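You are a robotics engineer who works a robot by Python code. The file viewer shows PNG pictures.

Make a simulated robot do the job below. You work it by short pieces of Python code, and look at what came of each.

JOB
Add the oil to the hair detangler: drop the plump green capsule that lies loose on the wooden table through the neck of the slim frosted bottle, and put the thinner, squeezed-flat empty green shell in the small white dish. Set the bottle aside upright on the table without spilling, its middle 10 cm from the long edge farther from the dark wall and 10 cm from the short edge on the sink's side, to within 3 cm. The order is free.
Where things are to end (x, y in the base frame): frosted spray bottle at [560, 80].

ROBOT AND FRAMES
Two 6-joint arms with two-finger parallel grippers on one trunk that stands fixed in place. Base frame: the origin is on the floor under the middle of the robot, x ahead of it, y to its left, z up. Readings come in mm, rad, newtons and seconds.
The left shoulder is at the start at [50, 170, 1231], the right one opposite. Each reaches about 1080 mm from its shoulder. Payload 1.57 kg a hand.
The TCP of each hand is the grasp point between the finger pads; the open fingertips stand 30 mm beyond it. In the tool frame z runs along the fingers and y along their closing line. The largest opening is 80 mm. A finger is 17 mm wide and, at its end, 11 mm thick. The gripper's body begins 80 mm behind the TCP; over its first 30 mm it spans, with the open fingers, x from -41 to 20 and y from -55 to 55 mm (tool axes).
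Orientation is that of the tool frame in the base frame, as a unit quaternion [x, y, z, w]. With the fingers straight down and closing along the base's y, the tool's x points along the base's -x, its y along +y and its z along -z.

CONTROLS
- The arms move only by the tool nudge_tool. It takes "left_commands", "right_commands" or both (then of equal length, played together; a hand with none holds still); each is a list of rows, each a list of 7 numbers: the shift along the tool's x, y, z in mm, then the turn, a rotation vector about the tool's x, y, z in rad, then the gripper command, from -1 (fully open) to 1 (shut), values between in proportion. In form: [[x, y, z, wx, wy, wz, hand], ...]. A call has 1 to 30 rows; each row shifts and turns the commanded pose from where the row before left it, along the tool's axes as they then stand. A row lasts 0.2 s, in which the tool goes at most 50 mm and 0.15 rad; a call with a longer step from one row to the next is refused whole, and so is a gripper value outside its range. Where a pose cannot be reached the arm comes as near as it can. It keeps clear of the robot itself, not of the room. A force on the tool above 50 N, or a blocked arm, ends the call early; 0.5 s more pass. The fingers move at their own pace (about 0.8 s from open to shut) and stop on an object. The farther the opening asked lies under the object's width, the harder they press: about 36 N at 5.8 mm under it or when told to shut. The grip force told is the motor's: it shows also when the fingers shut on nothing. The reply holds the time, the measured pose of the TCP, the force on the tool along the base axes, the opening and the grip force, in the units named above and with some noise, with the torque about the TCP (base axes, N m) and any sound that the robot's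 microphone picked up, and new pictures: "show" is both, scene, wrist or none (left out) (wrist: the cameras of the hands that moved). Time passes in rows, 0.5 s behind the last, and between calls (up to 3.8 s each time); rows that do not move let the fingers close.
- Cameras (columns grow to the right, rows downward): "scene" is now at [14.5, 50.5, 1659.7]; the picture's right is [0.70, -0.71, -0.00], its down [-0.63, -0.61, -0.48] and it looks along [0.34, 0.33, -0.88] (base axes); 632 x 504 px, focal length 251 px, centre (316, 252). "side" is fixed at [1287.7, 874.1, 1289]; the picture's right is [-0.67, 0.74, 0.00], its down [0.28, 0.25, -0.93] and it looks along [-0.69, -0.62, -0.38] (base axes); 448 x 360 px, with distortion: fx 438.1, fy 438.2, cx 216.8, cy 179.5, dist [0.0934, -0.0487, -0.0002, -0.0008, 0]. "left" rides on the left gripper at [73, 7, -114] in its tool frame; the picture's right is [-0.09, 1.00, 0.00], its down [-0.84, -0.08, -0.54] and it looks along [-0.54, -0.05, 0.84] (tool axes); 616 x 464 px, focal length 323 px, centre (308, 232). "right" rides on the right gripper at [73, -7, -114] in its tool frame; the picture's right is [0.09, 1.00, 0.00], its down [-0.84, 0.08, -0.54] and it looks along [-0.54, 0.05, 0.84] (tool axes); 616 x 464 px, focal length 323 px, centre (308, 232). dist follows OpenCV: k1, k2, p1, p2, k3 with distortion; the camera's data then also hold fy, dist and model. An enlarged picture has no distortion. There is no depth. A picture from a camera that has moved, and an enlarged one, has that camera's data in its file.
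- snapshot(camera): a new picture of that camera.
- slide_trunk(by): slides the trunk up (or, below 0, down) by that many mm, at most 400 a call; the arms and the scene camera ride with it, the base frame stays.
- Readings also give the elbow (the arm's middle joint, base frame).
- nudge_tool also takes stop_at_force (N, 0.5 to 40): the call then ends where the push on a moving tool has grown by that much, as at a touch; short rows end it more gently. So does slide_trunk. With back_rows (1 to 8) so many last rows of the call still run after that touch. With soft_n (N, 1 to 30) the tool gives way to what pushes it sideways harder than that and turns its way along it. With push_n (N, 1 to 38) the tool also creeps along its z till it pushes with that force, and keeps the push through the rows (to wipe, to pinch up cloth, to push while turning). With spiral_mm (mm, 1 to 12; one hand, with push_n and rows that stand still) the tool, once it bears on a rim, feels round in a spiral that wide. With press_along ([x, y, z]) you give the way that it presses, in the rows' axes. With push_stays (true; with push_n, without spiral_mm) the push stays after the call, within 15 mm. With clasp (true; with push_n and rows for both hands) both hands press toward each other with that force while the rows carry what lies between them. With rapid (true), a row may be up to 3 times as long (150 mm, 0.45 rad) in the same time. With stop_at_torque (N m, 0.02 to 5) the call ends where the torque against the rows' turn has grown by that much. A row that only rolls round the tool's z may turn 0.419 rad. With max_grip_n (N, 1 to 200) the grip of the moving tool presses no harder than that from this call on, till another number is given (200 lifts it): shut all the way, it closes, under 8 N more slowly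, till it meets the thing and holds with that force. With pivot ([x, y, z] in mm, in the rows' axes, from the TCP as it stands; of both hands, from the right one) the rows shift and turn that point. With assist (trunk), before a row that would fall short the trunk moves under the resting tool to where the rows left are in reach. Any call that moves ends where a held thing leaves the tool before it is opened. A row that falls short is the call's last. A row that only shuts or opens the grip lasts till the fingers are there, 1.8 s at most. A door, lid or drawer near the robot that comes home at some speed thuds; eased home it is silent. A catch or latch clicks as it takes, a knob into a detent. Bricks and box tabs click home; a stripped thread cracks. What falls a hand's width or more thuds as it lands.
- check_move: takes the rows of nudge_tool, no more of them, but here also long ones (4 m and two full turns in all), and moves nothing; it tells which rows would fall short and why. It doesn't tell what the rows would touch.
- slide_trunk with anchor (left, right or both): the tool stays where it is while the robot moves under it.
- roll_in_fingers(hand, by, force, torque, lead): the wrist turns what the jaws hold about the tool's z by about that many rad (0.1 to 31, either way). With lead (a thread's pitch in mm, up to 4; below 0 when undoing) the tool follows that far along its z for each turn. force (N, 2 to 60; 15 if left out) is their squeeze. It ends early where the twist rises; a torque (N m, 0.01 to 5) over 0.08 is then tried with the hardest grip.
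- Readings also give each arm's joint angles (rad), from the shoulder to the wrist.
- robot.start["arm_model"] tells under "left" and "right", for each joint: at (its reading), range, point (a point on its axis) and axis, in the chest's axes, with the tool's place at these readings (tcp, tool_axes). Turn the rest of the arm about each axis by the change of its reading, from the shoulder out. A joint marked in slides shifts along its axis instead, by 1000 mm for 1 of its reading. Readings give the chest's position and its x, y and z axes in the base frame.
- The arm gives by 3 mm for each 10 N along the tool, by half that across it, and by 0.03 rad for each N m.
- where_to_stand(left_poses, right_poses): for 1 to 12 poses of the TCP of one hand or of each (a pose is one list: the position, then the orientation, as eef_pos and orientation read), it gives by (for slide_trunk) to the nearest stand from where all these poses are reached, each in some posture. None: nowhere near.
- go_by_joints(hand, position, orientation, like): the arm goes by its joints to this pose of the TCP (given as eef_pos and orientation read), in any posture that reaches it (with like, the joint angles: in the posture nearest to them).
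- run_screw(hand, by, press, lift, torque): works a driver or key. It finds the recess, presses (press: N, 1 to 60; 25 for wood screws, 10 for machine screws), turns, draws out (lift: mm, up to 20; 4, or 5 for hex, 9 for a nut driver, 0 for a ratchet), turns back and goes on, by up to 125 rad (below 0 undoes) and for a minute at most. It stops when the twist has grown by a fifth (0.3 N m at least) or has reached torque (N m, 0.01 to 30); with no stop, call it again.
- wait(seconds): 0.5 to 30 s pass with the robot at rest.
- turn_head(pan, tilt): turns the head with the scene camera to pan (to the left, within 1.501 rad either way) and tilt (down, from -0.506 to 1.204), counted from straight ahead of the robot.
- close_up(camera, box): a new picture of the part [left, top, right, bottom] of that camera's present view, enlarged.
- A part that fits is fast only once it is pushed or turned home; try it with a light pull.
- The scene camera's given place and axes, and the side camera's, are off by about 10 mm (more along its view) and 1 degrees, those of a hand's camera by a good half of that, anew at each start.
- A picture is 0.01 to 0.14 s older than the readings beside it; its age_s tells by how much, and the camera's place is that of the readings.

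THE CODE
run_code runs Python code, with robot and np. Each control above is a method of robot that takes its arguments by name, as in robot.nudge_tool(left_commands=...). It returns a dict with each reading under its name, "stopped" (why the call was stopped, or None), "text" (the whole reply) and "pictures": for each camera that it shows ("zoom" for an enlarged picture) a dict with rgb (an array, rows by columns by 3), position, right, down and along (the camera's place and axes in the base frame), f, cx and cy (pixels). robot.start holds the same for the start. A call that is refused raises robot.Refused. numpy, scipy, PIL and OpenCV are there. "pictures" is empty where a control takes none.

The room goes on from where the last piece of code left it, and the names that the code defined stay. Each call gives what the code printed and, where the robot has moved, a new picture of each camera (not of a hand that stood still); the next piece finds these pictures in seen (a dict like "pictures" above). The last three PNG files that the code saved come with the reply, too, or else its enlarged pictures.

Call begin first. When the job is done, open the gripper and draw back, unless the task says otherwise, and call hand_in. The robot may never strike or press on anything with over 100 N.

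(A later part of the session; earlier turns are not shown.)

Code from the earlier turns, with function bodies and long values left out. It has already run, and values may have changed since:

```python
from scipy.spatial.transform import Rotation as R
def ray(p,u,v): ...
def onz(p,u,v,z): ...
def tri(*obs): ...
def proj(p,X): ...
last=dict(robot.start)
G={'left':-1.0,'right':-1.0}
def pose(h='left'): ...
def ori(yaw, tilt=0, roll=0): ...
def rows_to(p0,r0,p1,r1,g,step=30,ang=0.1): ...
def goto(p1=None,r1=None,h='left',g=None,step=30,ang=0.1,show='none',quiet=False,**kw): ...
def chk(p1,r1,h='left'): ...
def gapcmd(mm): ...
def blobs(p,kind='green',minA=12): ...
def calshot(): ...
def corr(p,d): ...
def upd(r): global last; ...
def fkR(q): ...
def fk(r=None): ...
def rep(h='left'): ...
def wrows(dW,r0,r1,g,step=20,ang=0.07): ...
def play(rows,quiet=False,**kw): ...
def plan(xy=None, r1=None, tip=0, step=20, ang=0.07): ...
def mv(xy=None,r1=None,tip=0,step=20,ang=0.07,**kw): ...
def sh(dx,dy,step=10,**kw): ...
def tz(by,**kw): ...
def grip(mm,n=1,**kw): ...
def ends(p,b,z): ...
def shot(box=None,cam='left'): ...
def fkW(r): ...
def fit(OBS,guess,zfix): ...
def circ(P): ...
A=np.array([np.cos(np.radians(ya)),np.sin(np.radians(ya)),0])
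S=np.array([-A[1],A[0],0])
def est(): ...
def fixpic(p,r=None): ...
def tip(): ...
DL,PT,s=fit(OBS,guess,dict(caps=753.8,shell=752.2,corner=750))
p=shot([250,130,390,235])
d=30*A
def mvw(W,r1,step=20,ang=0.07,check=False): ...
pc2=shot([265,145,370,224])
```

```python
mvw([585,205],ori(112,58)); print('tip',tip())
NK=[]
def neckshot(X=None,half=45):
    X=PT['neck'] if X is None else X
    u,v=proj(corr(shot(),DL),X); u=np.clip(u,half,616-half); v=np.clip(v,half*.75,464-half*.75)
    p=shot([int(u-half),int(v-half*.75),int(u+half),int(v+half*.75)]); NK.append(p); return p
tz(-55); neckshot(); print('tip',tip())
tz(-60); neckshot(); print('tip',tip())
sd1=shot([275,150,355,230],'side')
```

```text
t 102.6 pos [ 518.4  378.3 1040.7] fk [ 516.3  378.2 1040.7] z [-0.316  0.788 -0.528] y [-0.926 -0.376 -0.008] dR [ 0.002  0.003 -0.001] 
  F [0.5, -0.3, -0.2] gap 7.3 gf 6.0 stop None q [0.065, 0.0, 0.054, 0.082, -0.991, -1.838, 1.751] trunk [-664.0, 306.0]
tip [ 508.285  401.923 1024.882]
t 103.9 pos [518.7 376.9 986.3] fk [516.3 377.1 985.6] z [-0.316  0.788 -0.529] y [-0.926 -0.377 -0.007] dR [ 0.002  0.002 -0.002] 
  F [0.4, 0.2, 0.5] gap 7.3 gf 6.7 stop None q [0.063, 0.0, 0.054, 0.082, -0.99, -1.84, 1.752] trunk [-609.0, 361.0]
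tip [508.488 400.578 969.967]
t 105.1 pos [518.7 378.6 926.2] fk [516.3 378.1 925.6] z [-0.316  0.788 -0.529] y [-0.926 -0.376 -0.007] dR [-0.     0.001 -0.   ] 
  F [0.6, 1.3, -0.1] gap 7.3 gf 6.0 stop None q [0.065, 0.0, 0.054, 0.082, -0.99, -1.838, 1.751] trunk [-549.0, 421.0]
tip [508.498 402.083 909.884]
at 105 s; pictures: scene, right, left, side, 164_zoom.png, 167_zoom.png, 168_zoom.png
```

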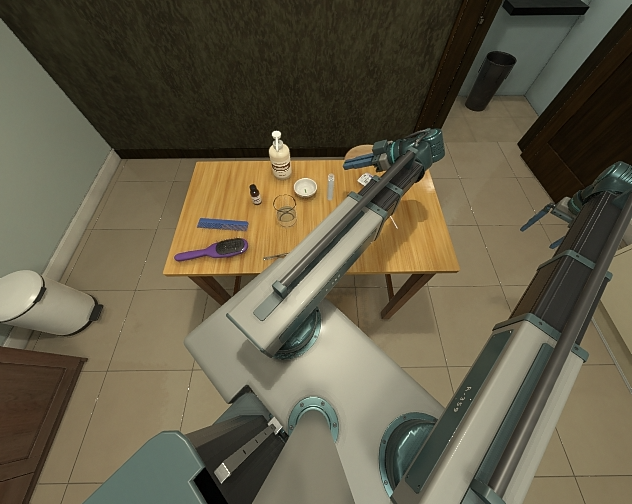

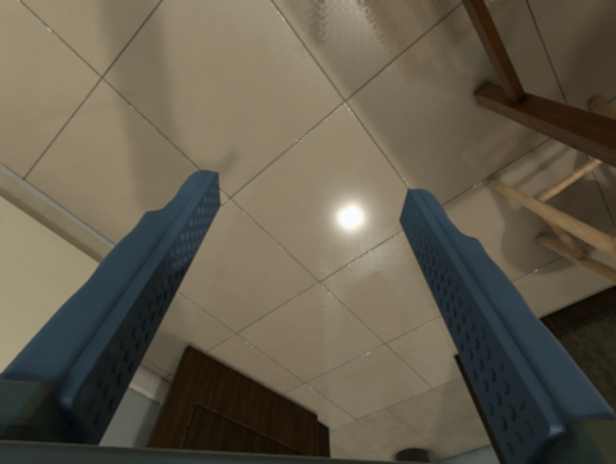

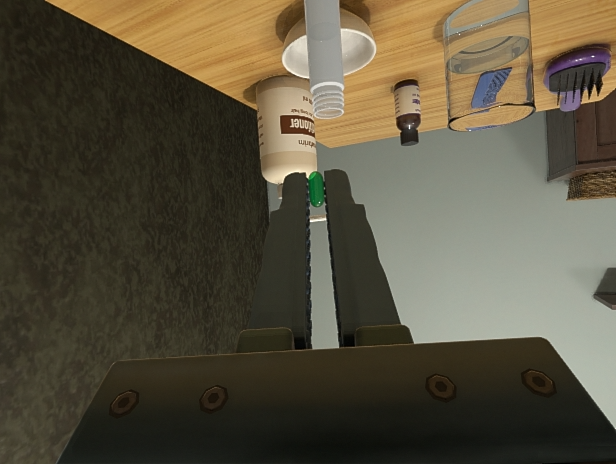

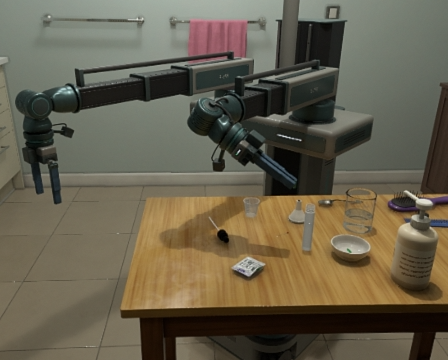

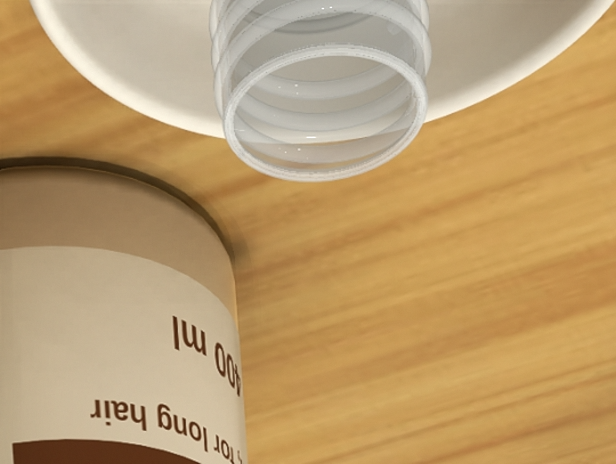

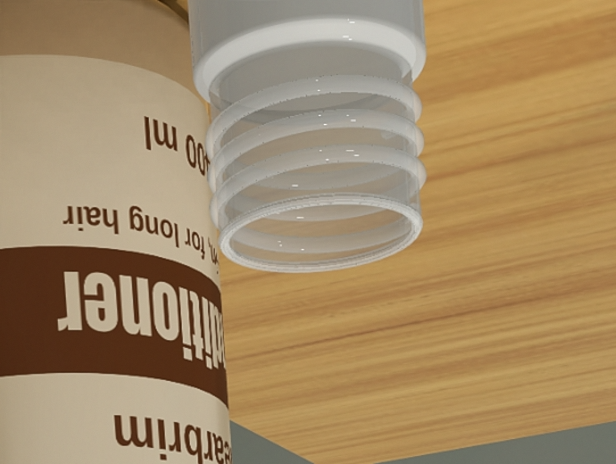

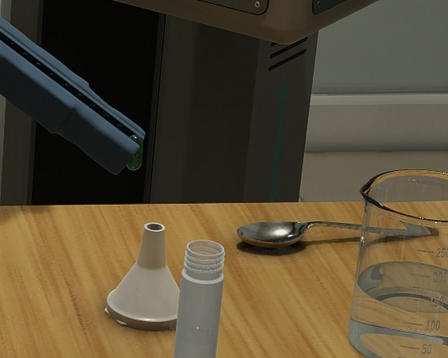

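```python
nk,e=tri((corr(NK[0],DL),325,113),(corr(NK[1],DL),320,232)); print('neck hand',nk,e, PT['neck'])
def capw():
    e,rf=est(); return e+rf.apply([-1.2,0,30.4])
cw=capw(); print('caps',cw)
print('hand proj',proj(corr(shot([265,145,370,224]),DL),cw),blobs(pc2,minA=500)[0]['c'])
off=np.array([135,152.5])-proj(sd1,cw); print('side off',off)
print('neck side pred',proj(sd1,nk)+off,proj(sd1,PT['neck'])+off,'seen (205.5,248)')
nk2,e=tri((corr(NK[0],DL),325,113),(corr(NK[1],DL),320,232),(sd1,205.5-off[0],248-off[1])); print(nk2,e)
d=nk2-cw; print(d)
sh(d[0],d[1],step=8)
tz(-22); print(capw())
h1=shot([265,115,370,215]); sd2=shot([285,180,335,230],'side')
```

```text
neck hand [484.483 432.205 860.83 ] [0.024 0.024] [484.795 434.07  860.531]
caps [508.126 402.983 910.69 ]
hand proj [296.056 252.471] [301.45  259.439]
side off [-2.535 -5.929]
neck side pred [203.763 245.611] [206.64  247.431] seen (205.5,248)
[484.128 433.185 860.114] [0.078 0.358 0.423]
[-23.998  30.201 -50.577]
t 106.5 pos [493.1 408.3 925.9] fk [493.3 408.2 925.5] z [-0.316  0.787 -0.529] y [-0.927 -0.376 -0.007] dR [ 0.001  0.001 -0.003] 
  F [0.6, -1.1, -0.2] gap 7.3 gf 5.7 stop None q [0.126, 0.0, 0.044, 0.072, -0.998, -1.787, 1.716] trunk [-549.0, 421.0]
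t 107.4 pos [492.7 407.8 904.4] fk [493.3 408.2 903.5] z [-0.316  0.787 -0.529] y [-0.927 -0.376 -0.007] dR [ 0.001  0.001 -0.003] 
  F [-0.6, -0.1, -0.4] gap 7.3 gf 6.1 stop None q [0.126, 0.0, 0.044, 0.072, -0.998, -1.787, 1.716] trunk [-527.0, 443.0]
[483.026 432.435 888.723]
at 107 s; pictures: scene, right, left, side, 170_zoom.png, 173_zoom.png, 174_zoom.png
```

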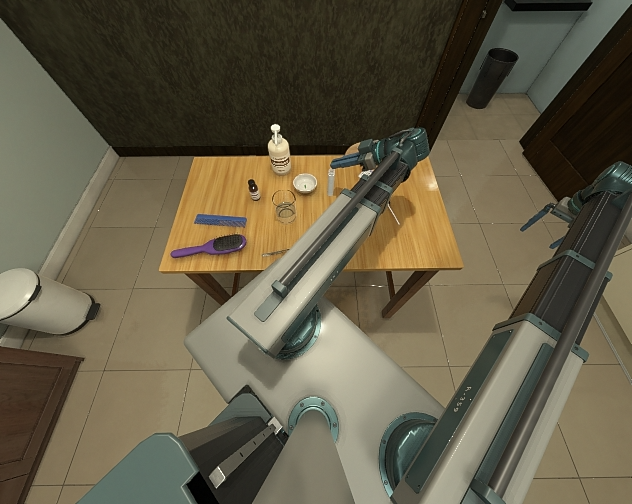

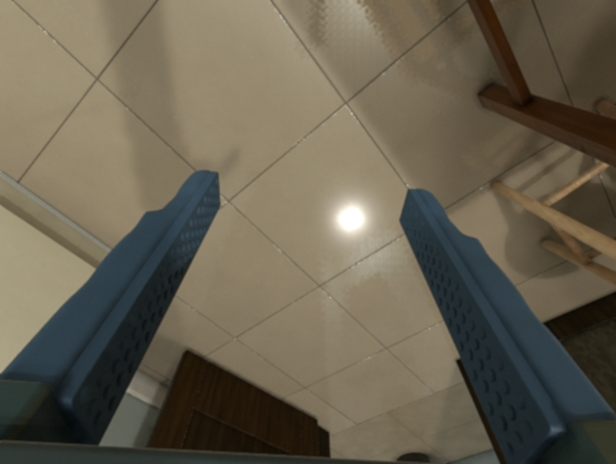

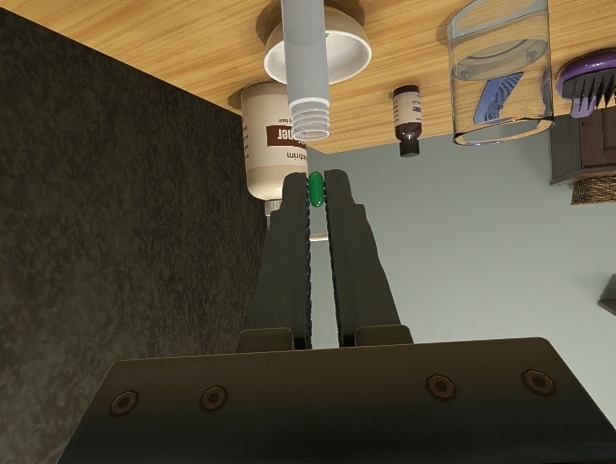

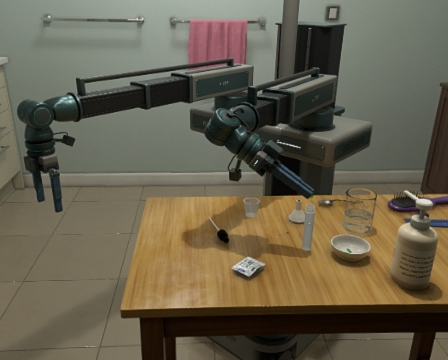

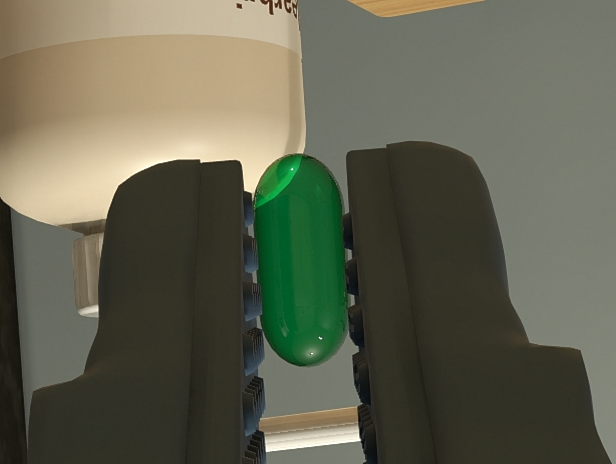

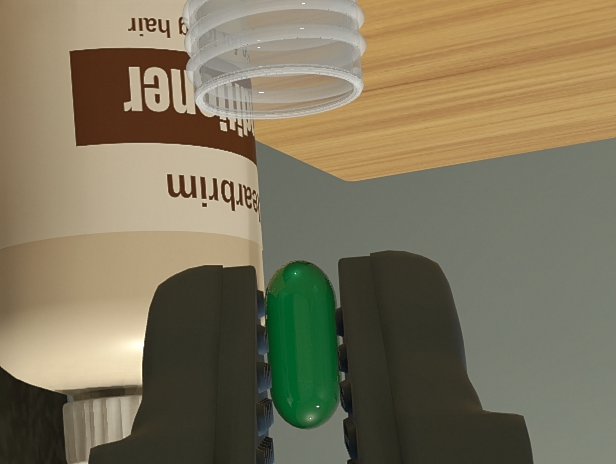

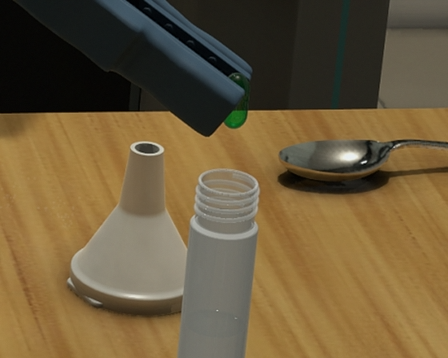

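```python
def rel(h,sd_,ch,cs,nh,ns):
    h=corr(h,DL)
    c,e1=tri((h,*ch),(sd_,*cs)); n,e2=tri((h,*nh),(sd_,*ns))
    print('caps',c,e1,'neck',n,e2,'neck-caps',n-c); return n-c
d=rel(h1,sd2,(302,344),(236.5,100),(279.5,91),(228,181))
tz(-12)
h1=shot([270,135,365,215]); sd2=shot([290,185,330,225],'side'); 
u,v=proj(seen['scene'],nk2); sc2=shot([int(u-25),int(v-25),int(u+25),int(v+25)],'scene')
```

```text
caps [483.143 430.9   889.751] [0.269 0.269] neck [483.896 430.841 862.225] [0.215 0.215] neck-caps [  0.752  -0.059 -27.527]
t 108.3 pos [493.6 407.8 891.8] fk [493.3 408.2 891.5] z [-0.316  0.787 -0.529] y [-0.927 -0.376 -0.007] dR [ 0.001  0.001 -0.003] 
  F [0.7, -0.2, -0.2] gap 7.3 gf 6.0 stop None q [0.126, 0.0, 0.044, 0.072, -0.998, -1.787, 1.716] trunk [-515.0, 455.0]
at 108 s; pictures: scene, right, left, side, 177_zoom.png, 178_zoom.png, 179_zoom.png
```

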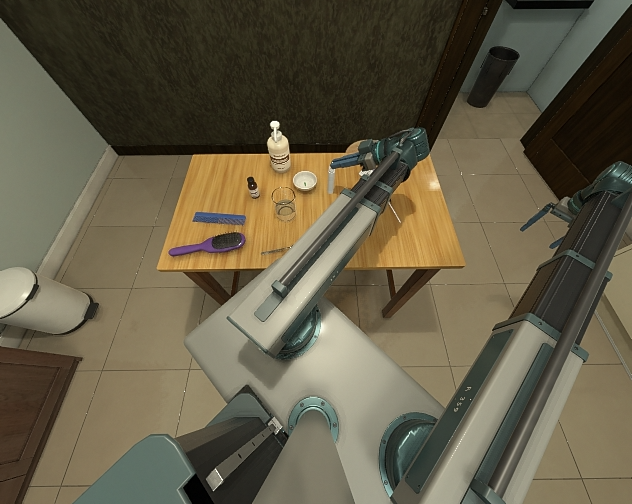

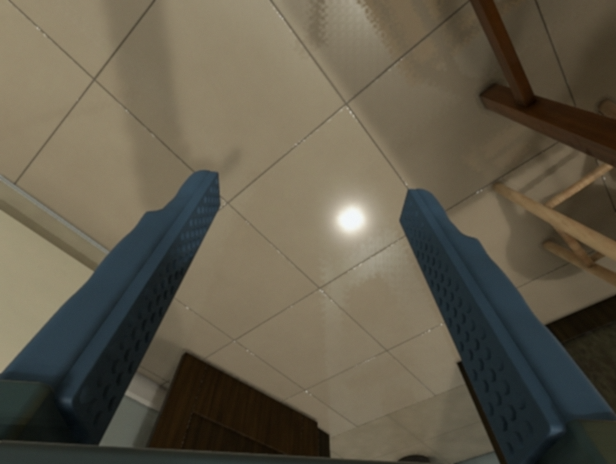

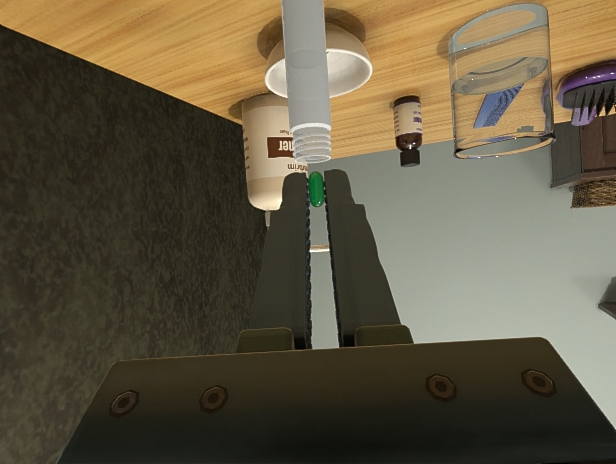

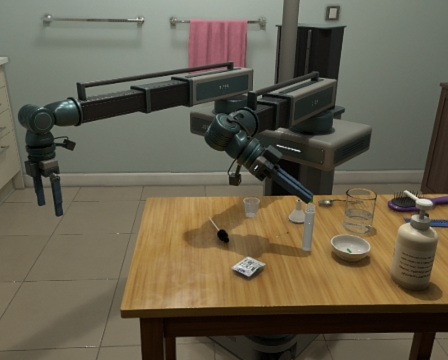

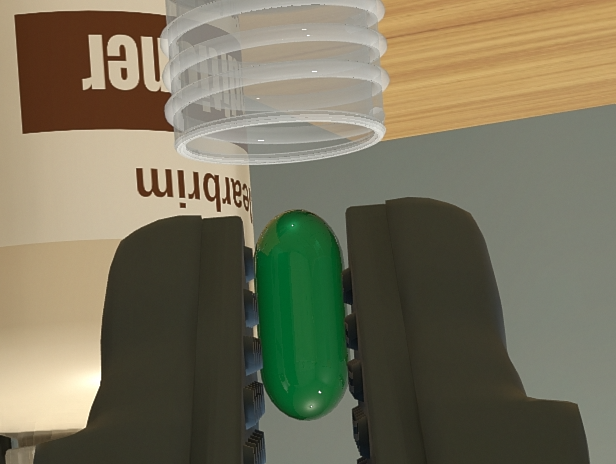

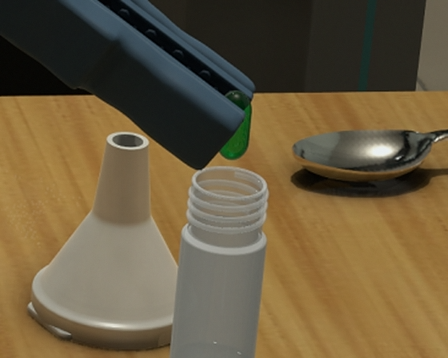

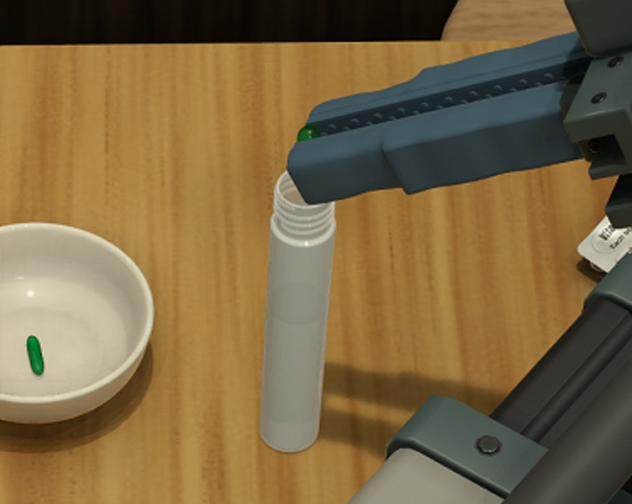

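```python
d=rel(h1,sd2,(302,314),(236,125),(280,138),(229.5,182))
sh(0.5,0.1)
tz(-3.5)
h1=shot([270,135,365,215]); sd2=shot([290,185,330,225],'side')
```

```text
caps [483.458 431.231 877.615] [0.361 0.361] neck [484.404 431.32  862.238] [0.369 0.369] neck-caps [  0.947   0.089 -15.377]
t 108.7 pos [493.7 407.8 891.8] fk [493.3 408.2 891.5] z [-0.316  0.787 -0.529] y [-0.927 -0.376 -0.007] dR [ 0.001  0.001 -0.003] 
  F [0.1, -0.7, -0.8] gap 7.3 gf 6.1 stop None q [0.126, 0.0, 0.044, 0.072, -0.998, -1.787, 1.716] trunk [-515.0, 455.0]
t 109.4 pos [495.1 407.7 888.6] fk [494.9 408.3 887.6] z [-0.318  0.787 -0.529] y [-0.926 -0.378 -0.006] dR [ 0.001  0.001 -0.005] 
  F [0.5, 0.1, -0.2] gap 7.3 gf 6.4 stop None q [0.126, 0.0, 0.045, 0.073, -0.998, -1.789, 1.717] trunk [-511.0, 459.0]
at 109 s; pictures: scene, right, left, side, 183_zoom.png, 184_zoom.png
```

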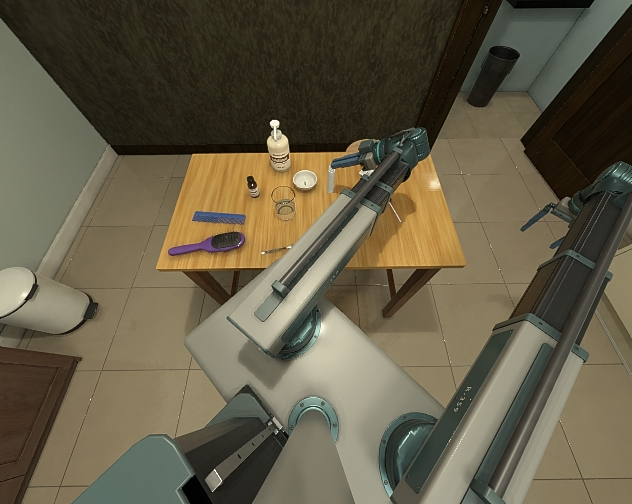

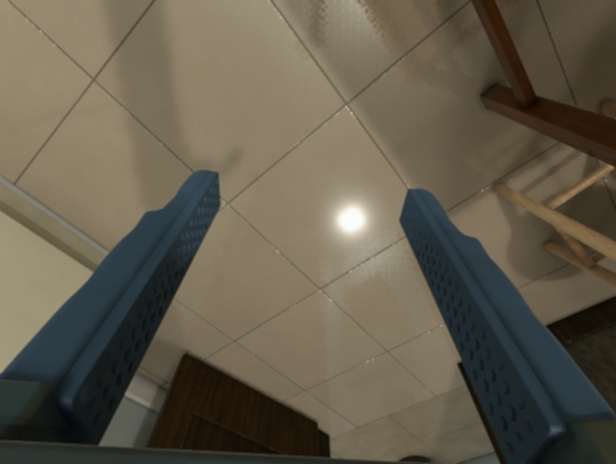

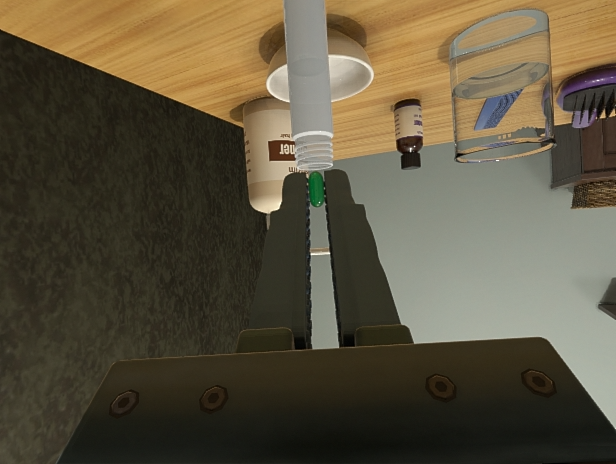

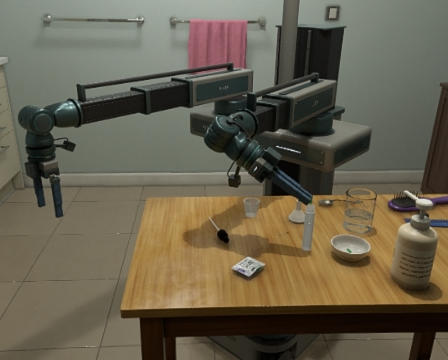

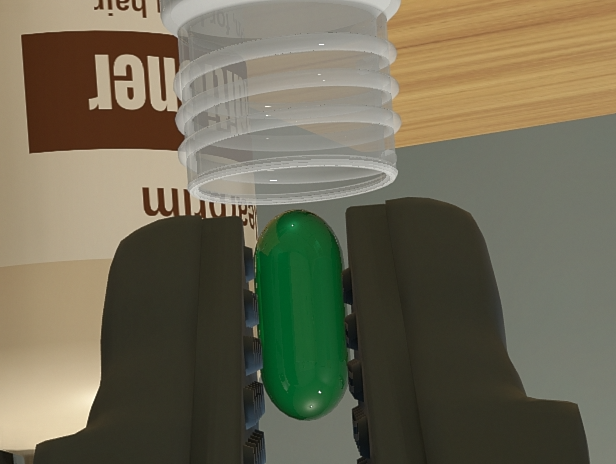

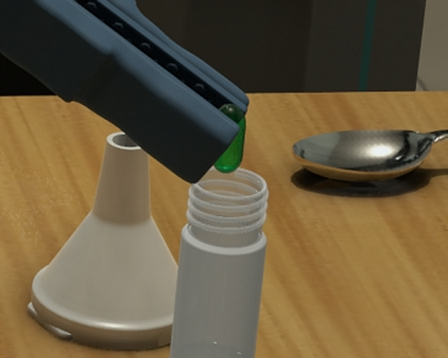

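```python
d=rel(h1,sd2,(302,314),(231.5,138),(293,182),(229.5,182))
grip(11.5,n=3)
print(last['text'][-300:])
upd(robot.wait(seconds=1.0)); rep()
tz(30)
h2=shot([215,0,415,150]); sd3=shot([275,195,345,260],'side')
```

```text
caps [484.856 431.026 874.164] [0.638 0.638] neck [484.781 431.521 862.361] [0.437 0.437] neck-caps [ -0.075   0.495 -11.802]
t 110.6 pos [494.  407.3 888.5] fk [493.8 408.4 888. ] z [-0.318  0.788 -0.527] y [-0.926 -0.378 -0.006] dR [-0.002  0.002 -0.   ] 
  F [0.2, 0.9, -0.4] gap 11.3 gf 0.1 stop None q [0.126, 0.0, 0.045, 0.072, -1.0, -1.789, 1.716] trunk [-511.0, 459.0]
71, 0.0]
right_elbow: [695.1, -168.3, 1003.9]
left joints allow a turn about the tool's z of: [4.712, -1.222]
trunk travel left (down, up): [-511.0, 459.0]
chest position: [1.1, -0.5, 1006.1]
chest axes: [[1.0, 0.0, -0.0014], [0.0, 1.0, -0.0001], [0.0014, 0.0001, 1.0]]
head pan, tilt: [0.775, 1.073]
t 111.7 pos [494.  407.3 888.5] fk [493.8 408.4 888. ] z [-0.318  0.788 -0.527] y [-0.926 -0.378 -0.006] dR [-0.002  0.002 -0.   ] 
  F [0.3, 0.1, 0.0] gap 11.3 gf 0.0 stop None q [0.126, 0.0, 0.045, 0.072, -1.0, -1.789, 1.716] trunk [-511.0, 459.0]
t 112.8 pos [494.2 407.1 918.3] fk [493.4 407.  917.4] z [-0.316  0.787 -0.53 ] y [-0.927 -0.376 -0.005] dR [ 0.001 -0.     0.   ] 
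  F [0.2, -0.5, 1.2] gap 11.3 gf 0.1 stop None q [0.124, 0.0, 0.044, 0.072, -0.997, -1.789, 1.716] trunk [-541.0, 429.0]
at 113 s; pictures: scene, right, left, side, 189_zoom.png, 190_zoom.png
```

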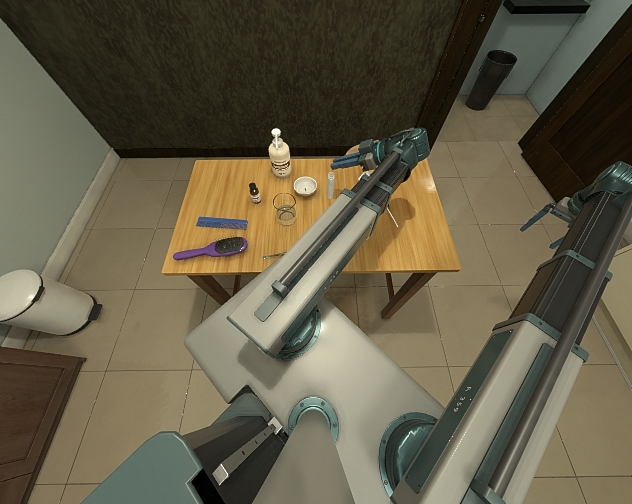

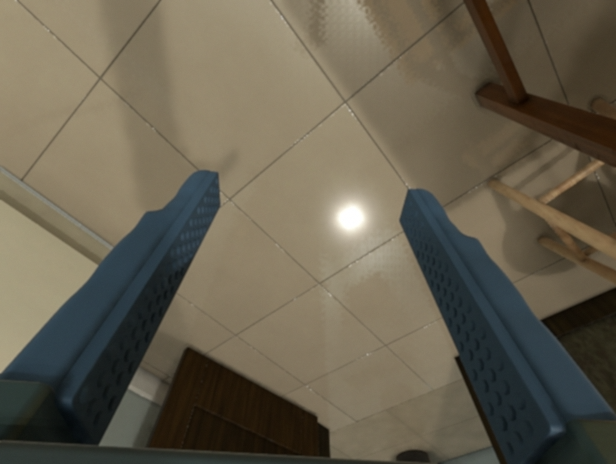

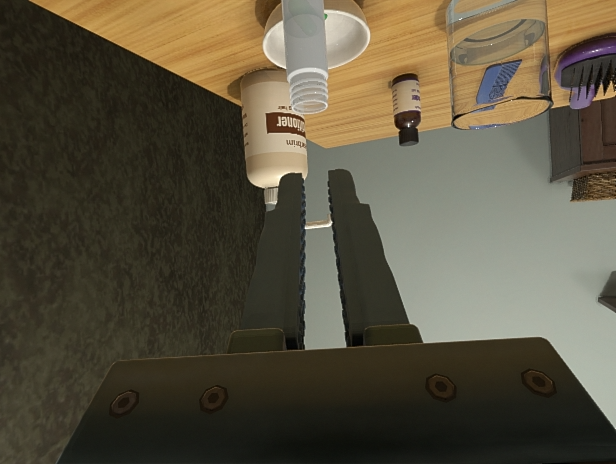

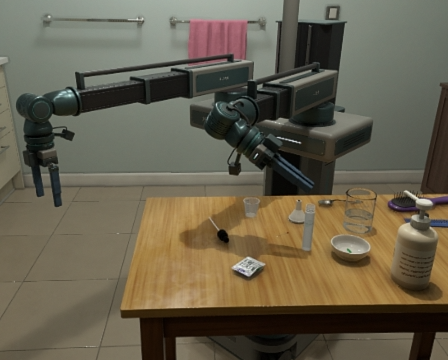

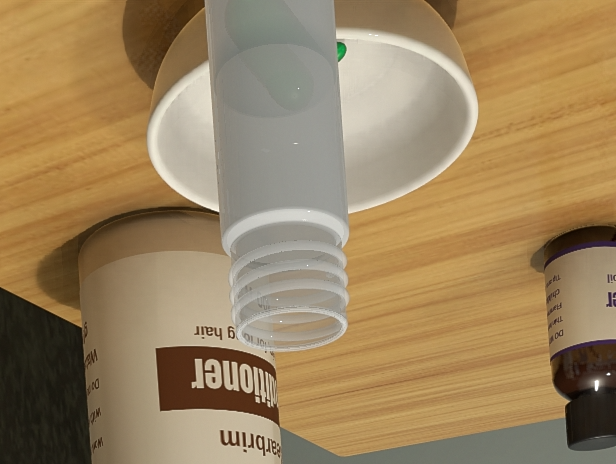

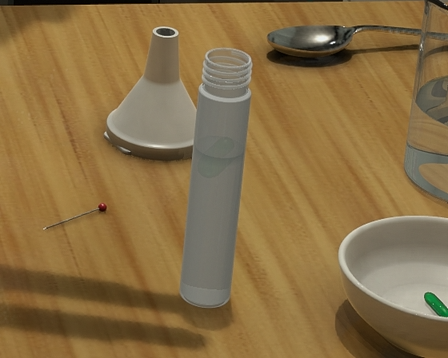

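```python
tz(125)
mvw([560,330],ori(70,0))
bot=np.array([484.5,433.0])
mv(bot,ori(25,0))
grip(46,max_grip_n=12)
print('tip',tip())
g1=shot([240,60,400,220])
print(proj(corr(g1,DL),[484.5,433,860.5]))
```

```text
t 114.8 pos [ 496.   408.4 1042.8] fk [ 494.3  408.3 1042.5] z [-0.316  0.787 -0.529] y [-0.927 -0.376 -0.007] dR [-0.001  0.001 -0.001] 
  F [0.9, -0.5, -0.5] gap 11.3 gf 0.0 stop None q [0.126, 0.0, 0.045, 0.072, -0.998, -1.787, 1.716] trunk [-666.0, 304.0]
t 118.7 pos [560.4 329.7 938.8] fk [558.5 328.9 939. ] z [ 0.003  0.003 -1.   ] y [-0.938  0.346 -0.002] dR [ 0.001  0.001 -0.002] 
  F [-0.3, 1.4, 0.1] gap 11.3 gf 0.1 stop None q [0.302, 0.0, 0.052, 0.079, -0.002, -1.567, 0.915] trunk [-666.0, 304.0]
t 121.5 pos [485.6 433.6 940.8] fk [485.2 433.7 939. ] z [-0.006 -0.007 -1.   ] y [-0.427  0.904 -0.004] dR [-0.002 -0.002  0.   ] 
  F [-0.2, 0.3, 0.2] gap 11.3 gf 0.0 stop None q [0.546, 0.0, 0.042, 0.068, 0.003, -1.58, -0.105] trunk [-666.0, 304.0]
t 122.2 pos [485.6 433.1 940.8] fk [483.3 432.2 939. ] z [-0.001 -0.003 -1.   ] y [-0.428  0.904 -0.002] dR [ 0.001 -0.001 -0.002] 
  F [-0.1, 0.4, -0.3] gap 46.4 gf 0.0 stop None q [0.545, 0.0, 0.04, 0.066, 0.002, -1.573, -0.103] trunk [-666.0, 304.0]
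tip [484.878 432.732 909.541]
[291.061 270.175]
at 122 s; pictures: scene, right, left, side, 196_zoom.png
```

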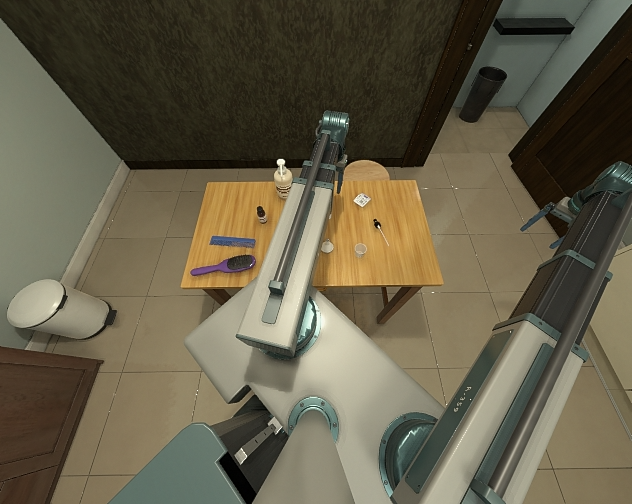

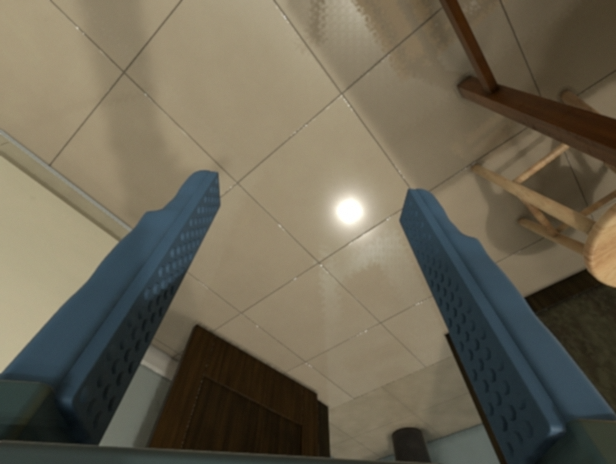

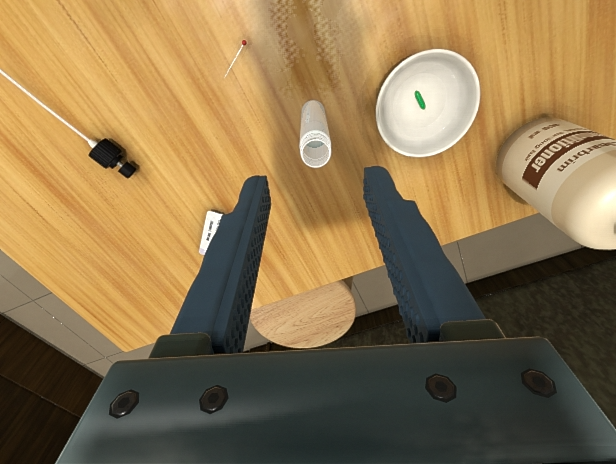

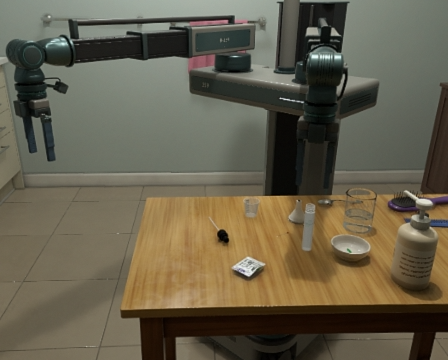

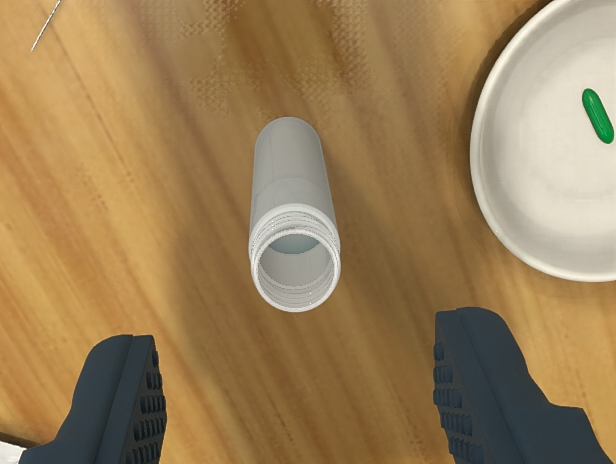

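```python
tz(-45)
tz(-60,stop_at_force=3)
print('tip',tip())
g2=shot([200,110,440,330]); sd4=shot([265,175,355,260],'side')
```

```text
t 123.4 pos [484.6 432.7 893.9] fk [483.3 432.2 894. ] z [-0.001 -0.003 -1.   ] y [-0.428  0.904 -0.002] dR [ 0.001 -0.001 -0.001] 
  F [-0.1, -0.6, -0.7] gap 46.4 gf 0.0 stop None q [0.545, 0.0, 0.04, 0.066, 0.002, -1.573, -0.103] trunk [-621.0, 349.0]
t 127.9 pos [485.  434.1 835.1] fk [484.7 433.6 834. ] z [-0.001 -0.003 -1.   ] y [-0.429  0.903 -0.002] dR [ 0.001 -0.001 -0.002] 
  F [-0.3, -0.6, 0.1] gap 46.4 gf 0.2 stop None q [0.546, 0.0, 0.042, 0.066, 0.002, -1.573, -0.103] trunk [-561.0, 409.0]
tip [484.892 433.873 804.331]
at 128 s; pictures: scene, right, left, side, 200_zoom.png, 201_zoom.png
```

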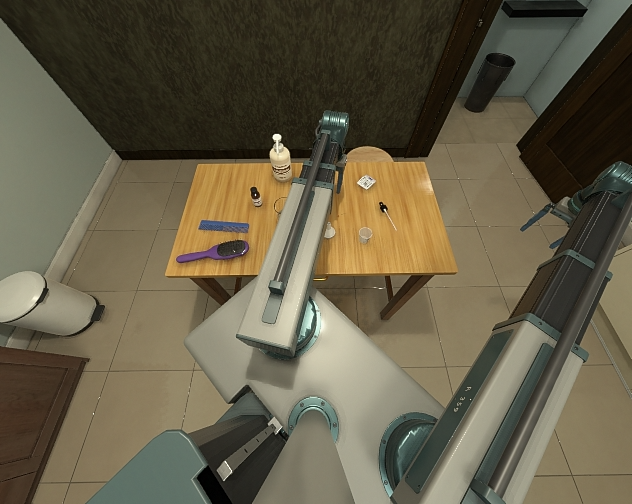

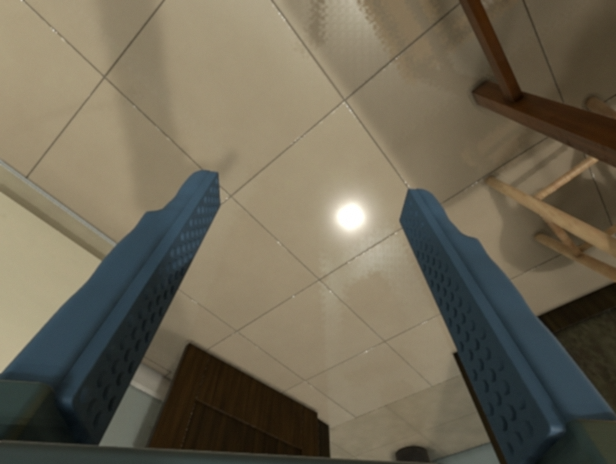

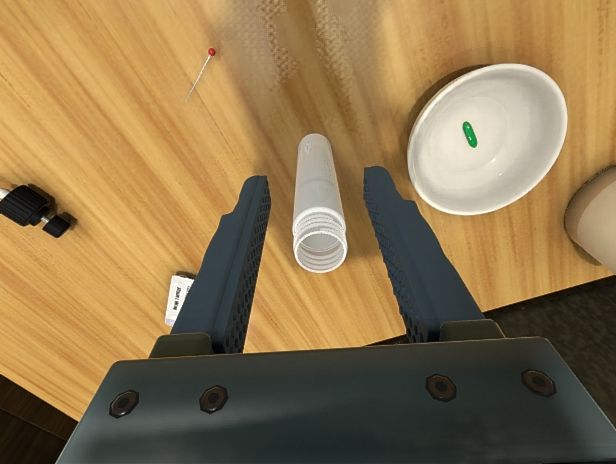

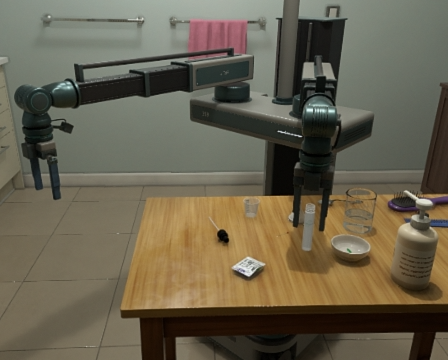

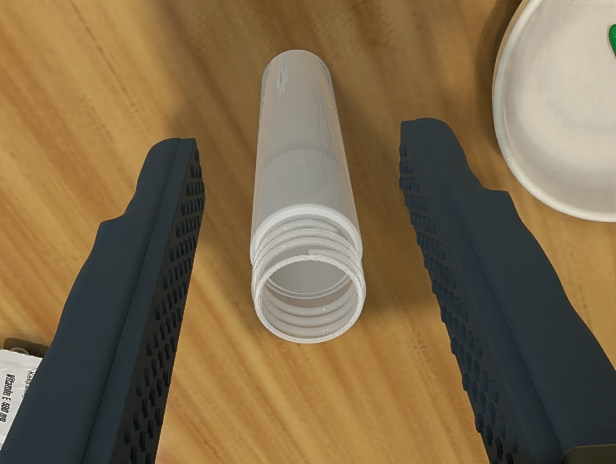

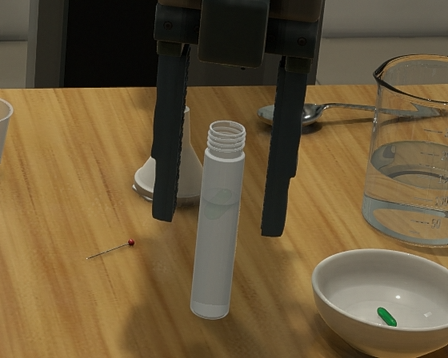

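```python
e,rf=est(); n=onz(corr(g2,DL),309,298,860.5); print('neck in tool',rf.inv().apply(n-e))
grip(28,n=2,max_grip_n=7)
grip(15,n=3,max_grip_n=7)
upd(robot.wait(seconds=0.6)); rep()
grip(15,n=2,max_grip_n=12)
zg=est()[0][2]; trunk_g=last['trunk travel left (down, up)'][1]
tz(12)
g3=shot([200,110,440,330]); sd4=shot([265,175,355,260],'side')
```

```text
neck in tool [  0.296   0.468 -26.17 ]
t 129.9 pos [484.7 433.9 834.6] fk [483.8 433.  834. ] z [-0.006 -0.004 -1.   ] y [-0.428  0.904 -0.001] dR [-0.002  0.001 -0.001] 
  F [1.2, -0.2, 0.5] gap 27.7 gf 0.1 stop None q [0.545, 0.0, 0.042, 0.066, 0.0, -1.578, -0.103] trunk [-561.0, 409.0]
t 131.7 pos [484.6 433.9 834.6] fk [484.  433.6 834. ] z [-0.005 -0.001 -1.   ] y [-0.428  0.904  0.001] dR [-0.003  0.002  0.002] 
  F [0.5, 0.0, -0.5] gap 20.9 gf 8.3 stop None q [0.545, 0.0, 0.042, 0.066, -0.002, -1.576, -0.103] trunk [-561.0, 409.0]
t 132.3 pos [484.6 434.  834.6] fk [484.  433.6 834. ] z [-0.005 -0.001 -1.   ] y [-0.428  0.904  0.001] dR [-0.003  0.002  0.002] 
  F [0.1, 0.2, -0.9] gap 20.9 gf 8.4 stop None q [0.545, 0.0, 0.042, 0.066, -0.002, -1.576, -0.103] trunk [-561.0, 409.0]
t 133.0 pos [484.7 433.6 834.6] fk [483.6 433.4 834. ] z [-0.007 -0.002 -1.   ] y [-0.43   0.903  0.001] dR [-0.002  0.002 -0.   ] 
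  F [-0.3, -0.3, -0.7] gap 20.9 gf 10.8 stop None q [0.545, 0.0, 0.042, 0.066, -0.002, -1.578, -0.101] trunk [-561.0, 409.0]
t 133.7 pos [484.4 433.2 847.5] fk [483.6 433.4 846. ] z [-0.007 -0.002 -1.   ] y [-0.428  0.904  0.001] dR [-0.004 -0.     0.002] 
  F [0.7, -0.8, -0.3] gap 20.9 gf 11.2 stop None q [0.545, 0.0, 0.042, 0.066, -0.002, -1.578, -0.103] trunk [-573.0, 397.0]
at 134 s; pictures: scene, right, left, side, 208_zoom.png, 209_zoom.png
```

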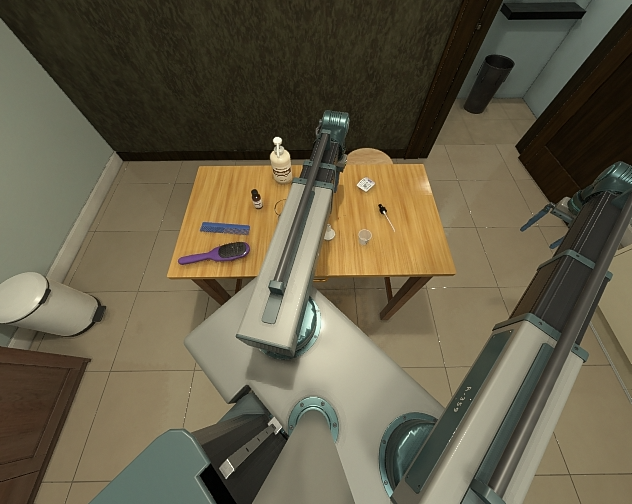

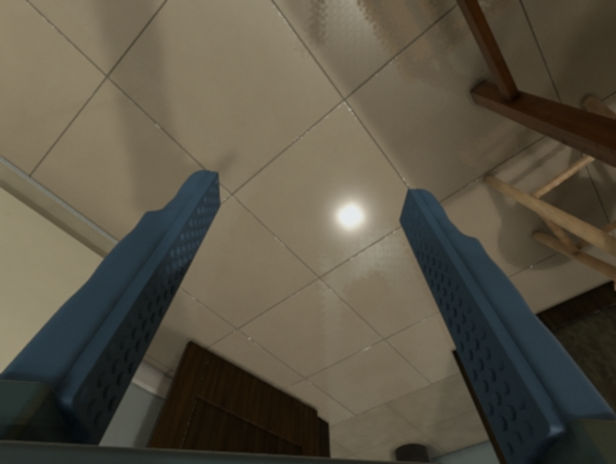

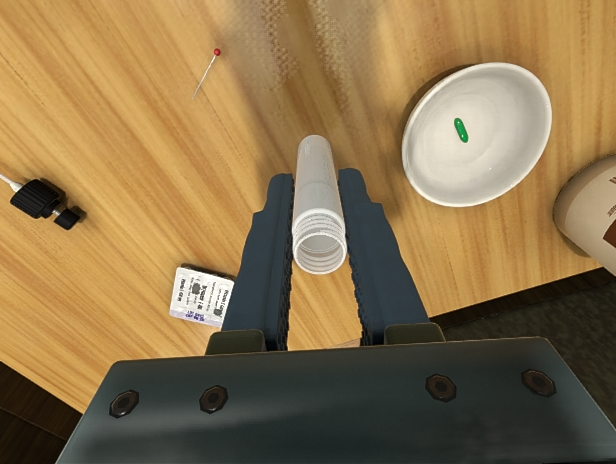

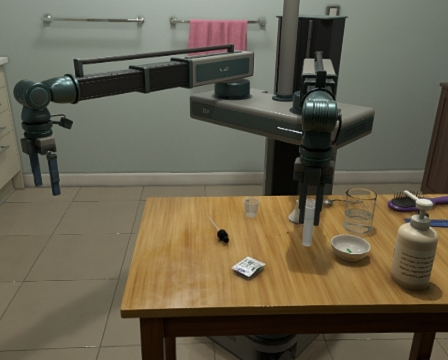

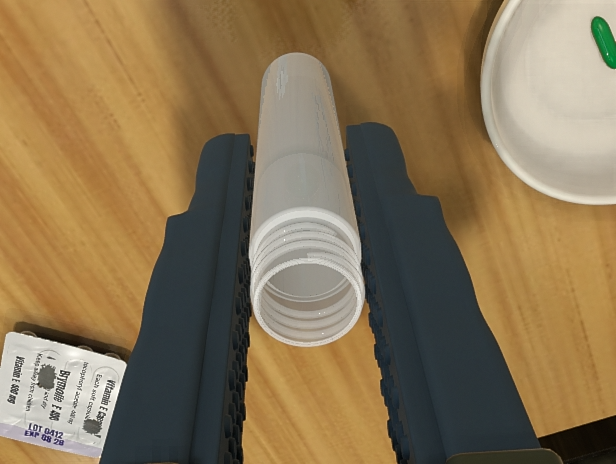

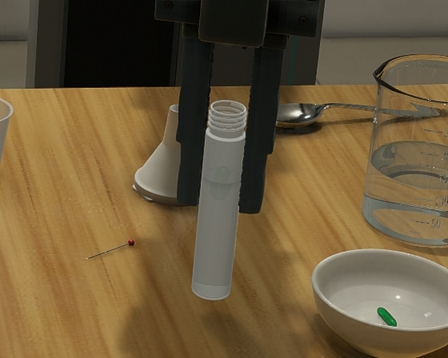

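```python
tz(30); tz(30)
rows=plan([560,80],ori(25,0),step=14)
print(len(rows),robot.check_move(left_commands=rows[:30])['text'])
play(rows)
upd(robot.wait(seconds=0.5)); print(est()[0])
g4=shot()
```

```text
t 134.5 pos [485.  432.1 877.7] fk [484.1 432.5 876. ] z [-0.007 -0.002 -1.   ] y [-0.428  0.904  0.001] dR [-0.004 -0.     0.002] 
  F [-0.8, 0.5, -0.1] gap 20.9 gf 11.1 stop None q [0.543, 0.0, 0.042, 0.066, -0.002, -1.578, -0.101] trunk [-603.0, 367.0]
t 135.5 pos [484.5 432.1 906.3] fk [483.6 433.4 906. ] z [-0.007 -0.002 -1.   ] y [-0.43   0.903  0.001] dR [-0.004 -0.    -0.   ] 
  F [0.0, -0.4, -0.3] gap 20.9 gf 10.6 stop None q [0.545, 0.0, 0.042, 0.066, -0.002, -1.578, -0.101] trunk [-633.0, 337.0]
26 every row is in reach
t 141.1 pos [559.3  80.2 907.1] fk [560.2  78.9 906. ] z [ 0.002  0.003 -1.   ] y [-0.42   0.908  0.001] dR [0.002 0.001 0.   ] 
  F [-0.8, -0.2, 0.0] gap 20.9 gf 10.5 stop None q [-0.178, 0.0, 0.047, 0.07, -0.003, -1.569, 0.611] trunk [-633.0, 337.0]
[559.48   80.185 906.331]
at 142 s; pictures: scene, right, left, side
```

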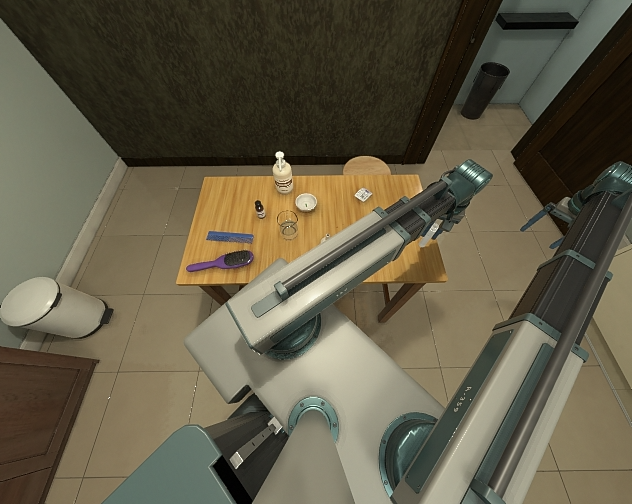

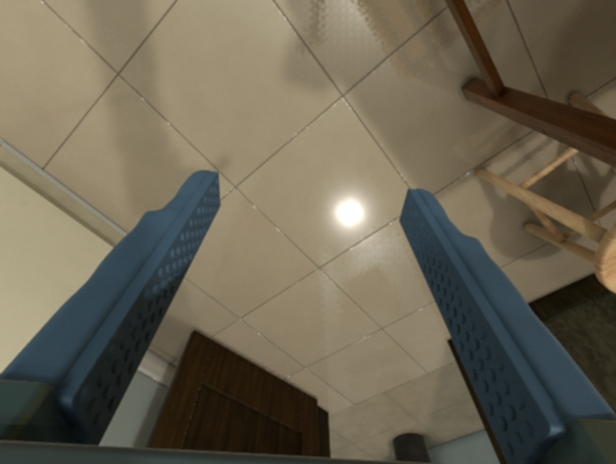

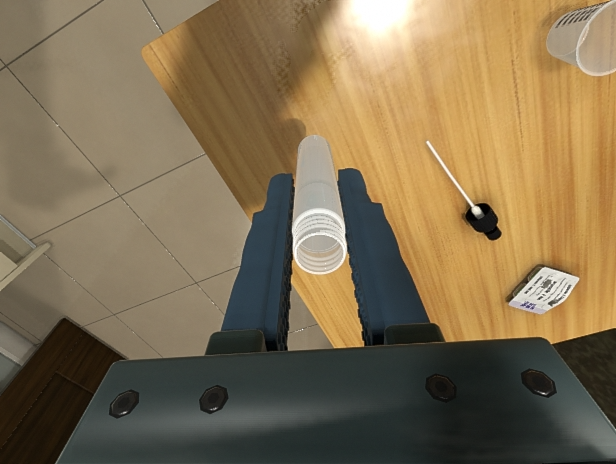

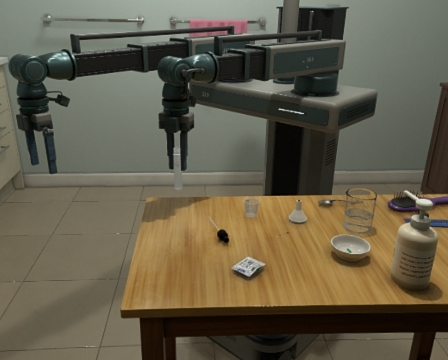

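```python
p=corr(g4,DL)
def dline(X,a,b):
    d=(b-a)[:2]/np.linalg.norm((b-a)[:2]); w=np.array(X[:2])-a[:2]; return abs(d[0]*w[1]-d[1]*w[0])
C=onz(p,141,51,750); L=onz(p,221,0,750); Sx=onz(p,334,345,750); print(C,L,Sx)
X=est()[0]; print('long',dline(X,C,L),'short',dline(X,C,Sx))
mv([560,80],R.from_rotvec([-0.001,0.003,0])*ori(25,0))
tz(-35); tz(-28)
tz(-12,stop_at_force=2)
print(est()[0],zg)
g5=shot([200,110,440,330]); sd5=shot([135,150,225,235],'side')
```

```text
[554.929 -57.173 750.   ] [503.767  -7.669 750.   ] [819.411 209.415 750.   ]
long 101.87758029746654 short 93.51054647732839
t 141.9 pos [559.1  80.5 907.1] fk [560.4  79.7 906. ] z [ 0.002  0.002 -1.   ] y [-0.42   0.908  0.001] dR [ 0.001  0.001 -0.002] 
  F [0.3, -0.3, -1.1] gap 20.9 gf 10.7 stop None q [-0.176, 0.0, 0.047, 0.07, -0.002, -1.569, 0.609] trunk [-633.0, 337.0]
t 143.0 pos [559.   81.  872.6] fk [556.4  80.4 871. ] z [ 0.002  0.002 -1.   ] y [-0.42   0.908  0.001] dR [ 0.001  0.001 -0.002] 
  F [-0.2, 0.4, -0.1] gap 20.9 gf 10.6 stop None q [-0.176, 0.0, 0.045, 0.068, -0.002, -1.569, 0.609] trunk [-598.0, 372.0]
t 144.0 pos [558.5  79.7 844.1] fk [556.4  80.4 843. ] z [ 0.002  0.002 -1.   ] y [-0.42   0.908  0.001] dR [-0.001  0.     0.   ] 
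  F [0.4, 0.2, -0.1] gap 20.9 gf 11.0 stop None q [-0.176, 0.0, 0.045, 0.068, -0.002, -1.569, 0.609] trunk [-570.0, 400.0]
t 145.5 pos [559.7  81.3 834.5] fk [558.5  80.5 834. ] z [ 0.002  0.002 -1.   ] y [-0.419  0.908  0.001] dR [0.001 0.001 0.001] 
  F [0.3, -0.1, -0.2] gap 20.9 gf 10.3 stop the force on the tool changed by as much as was asked; the commanded pose is now the measured one q [-0.175, 0.0, 0.047, 0.068, -0.002, -1.569, 0.607] trunk [-561.0, 409.0]
[559.336  81.073 834.151] 834.1843037285154
at 146 s; pictures: scene, right, left, side, 222_zoom.png, 223_zoom.png
```

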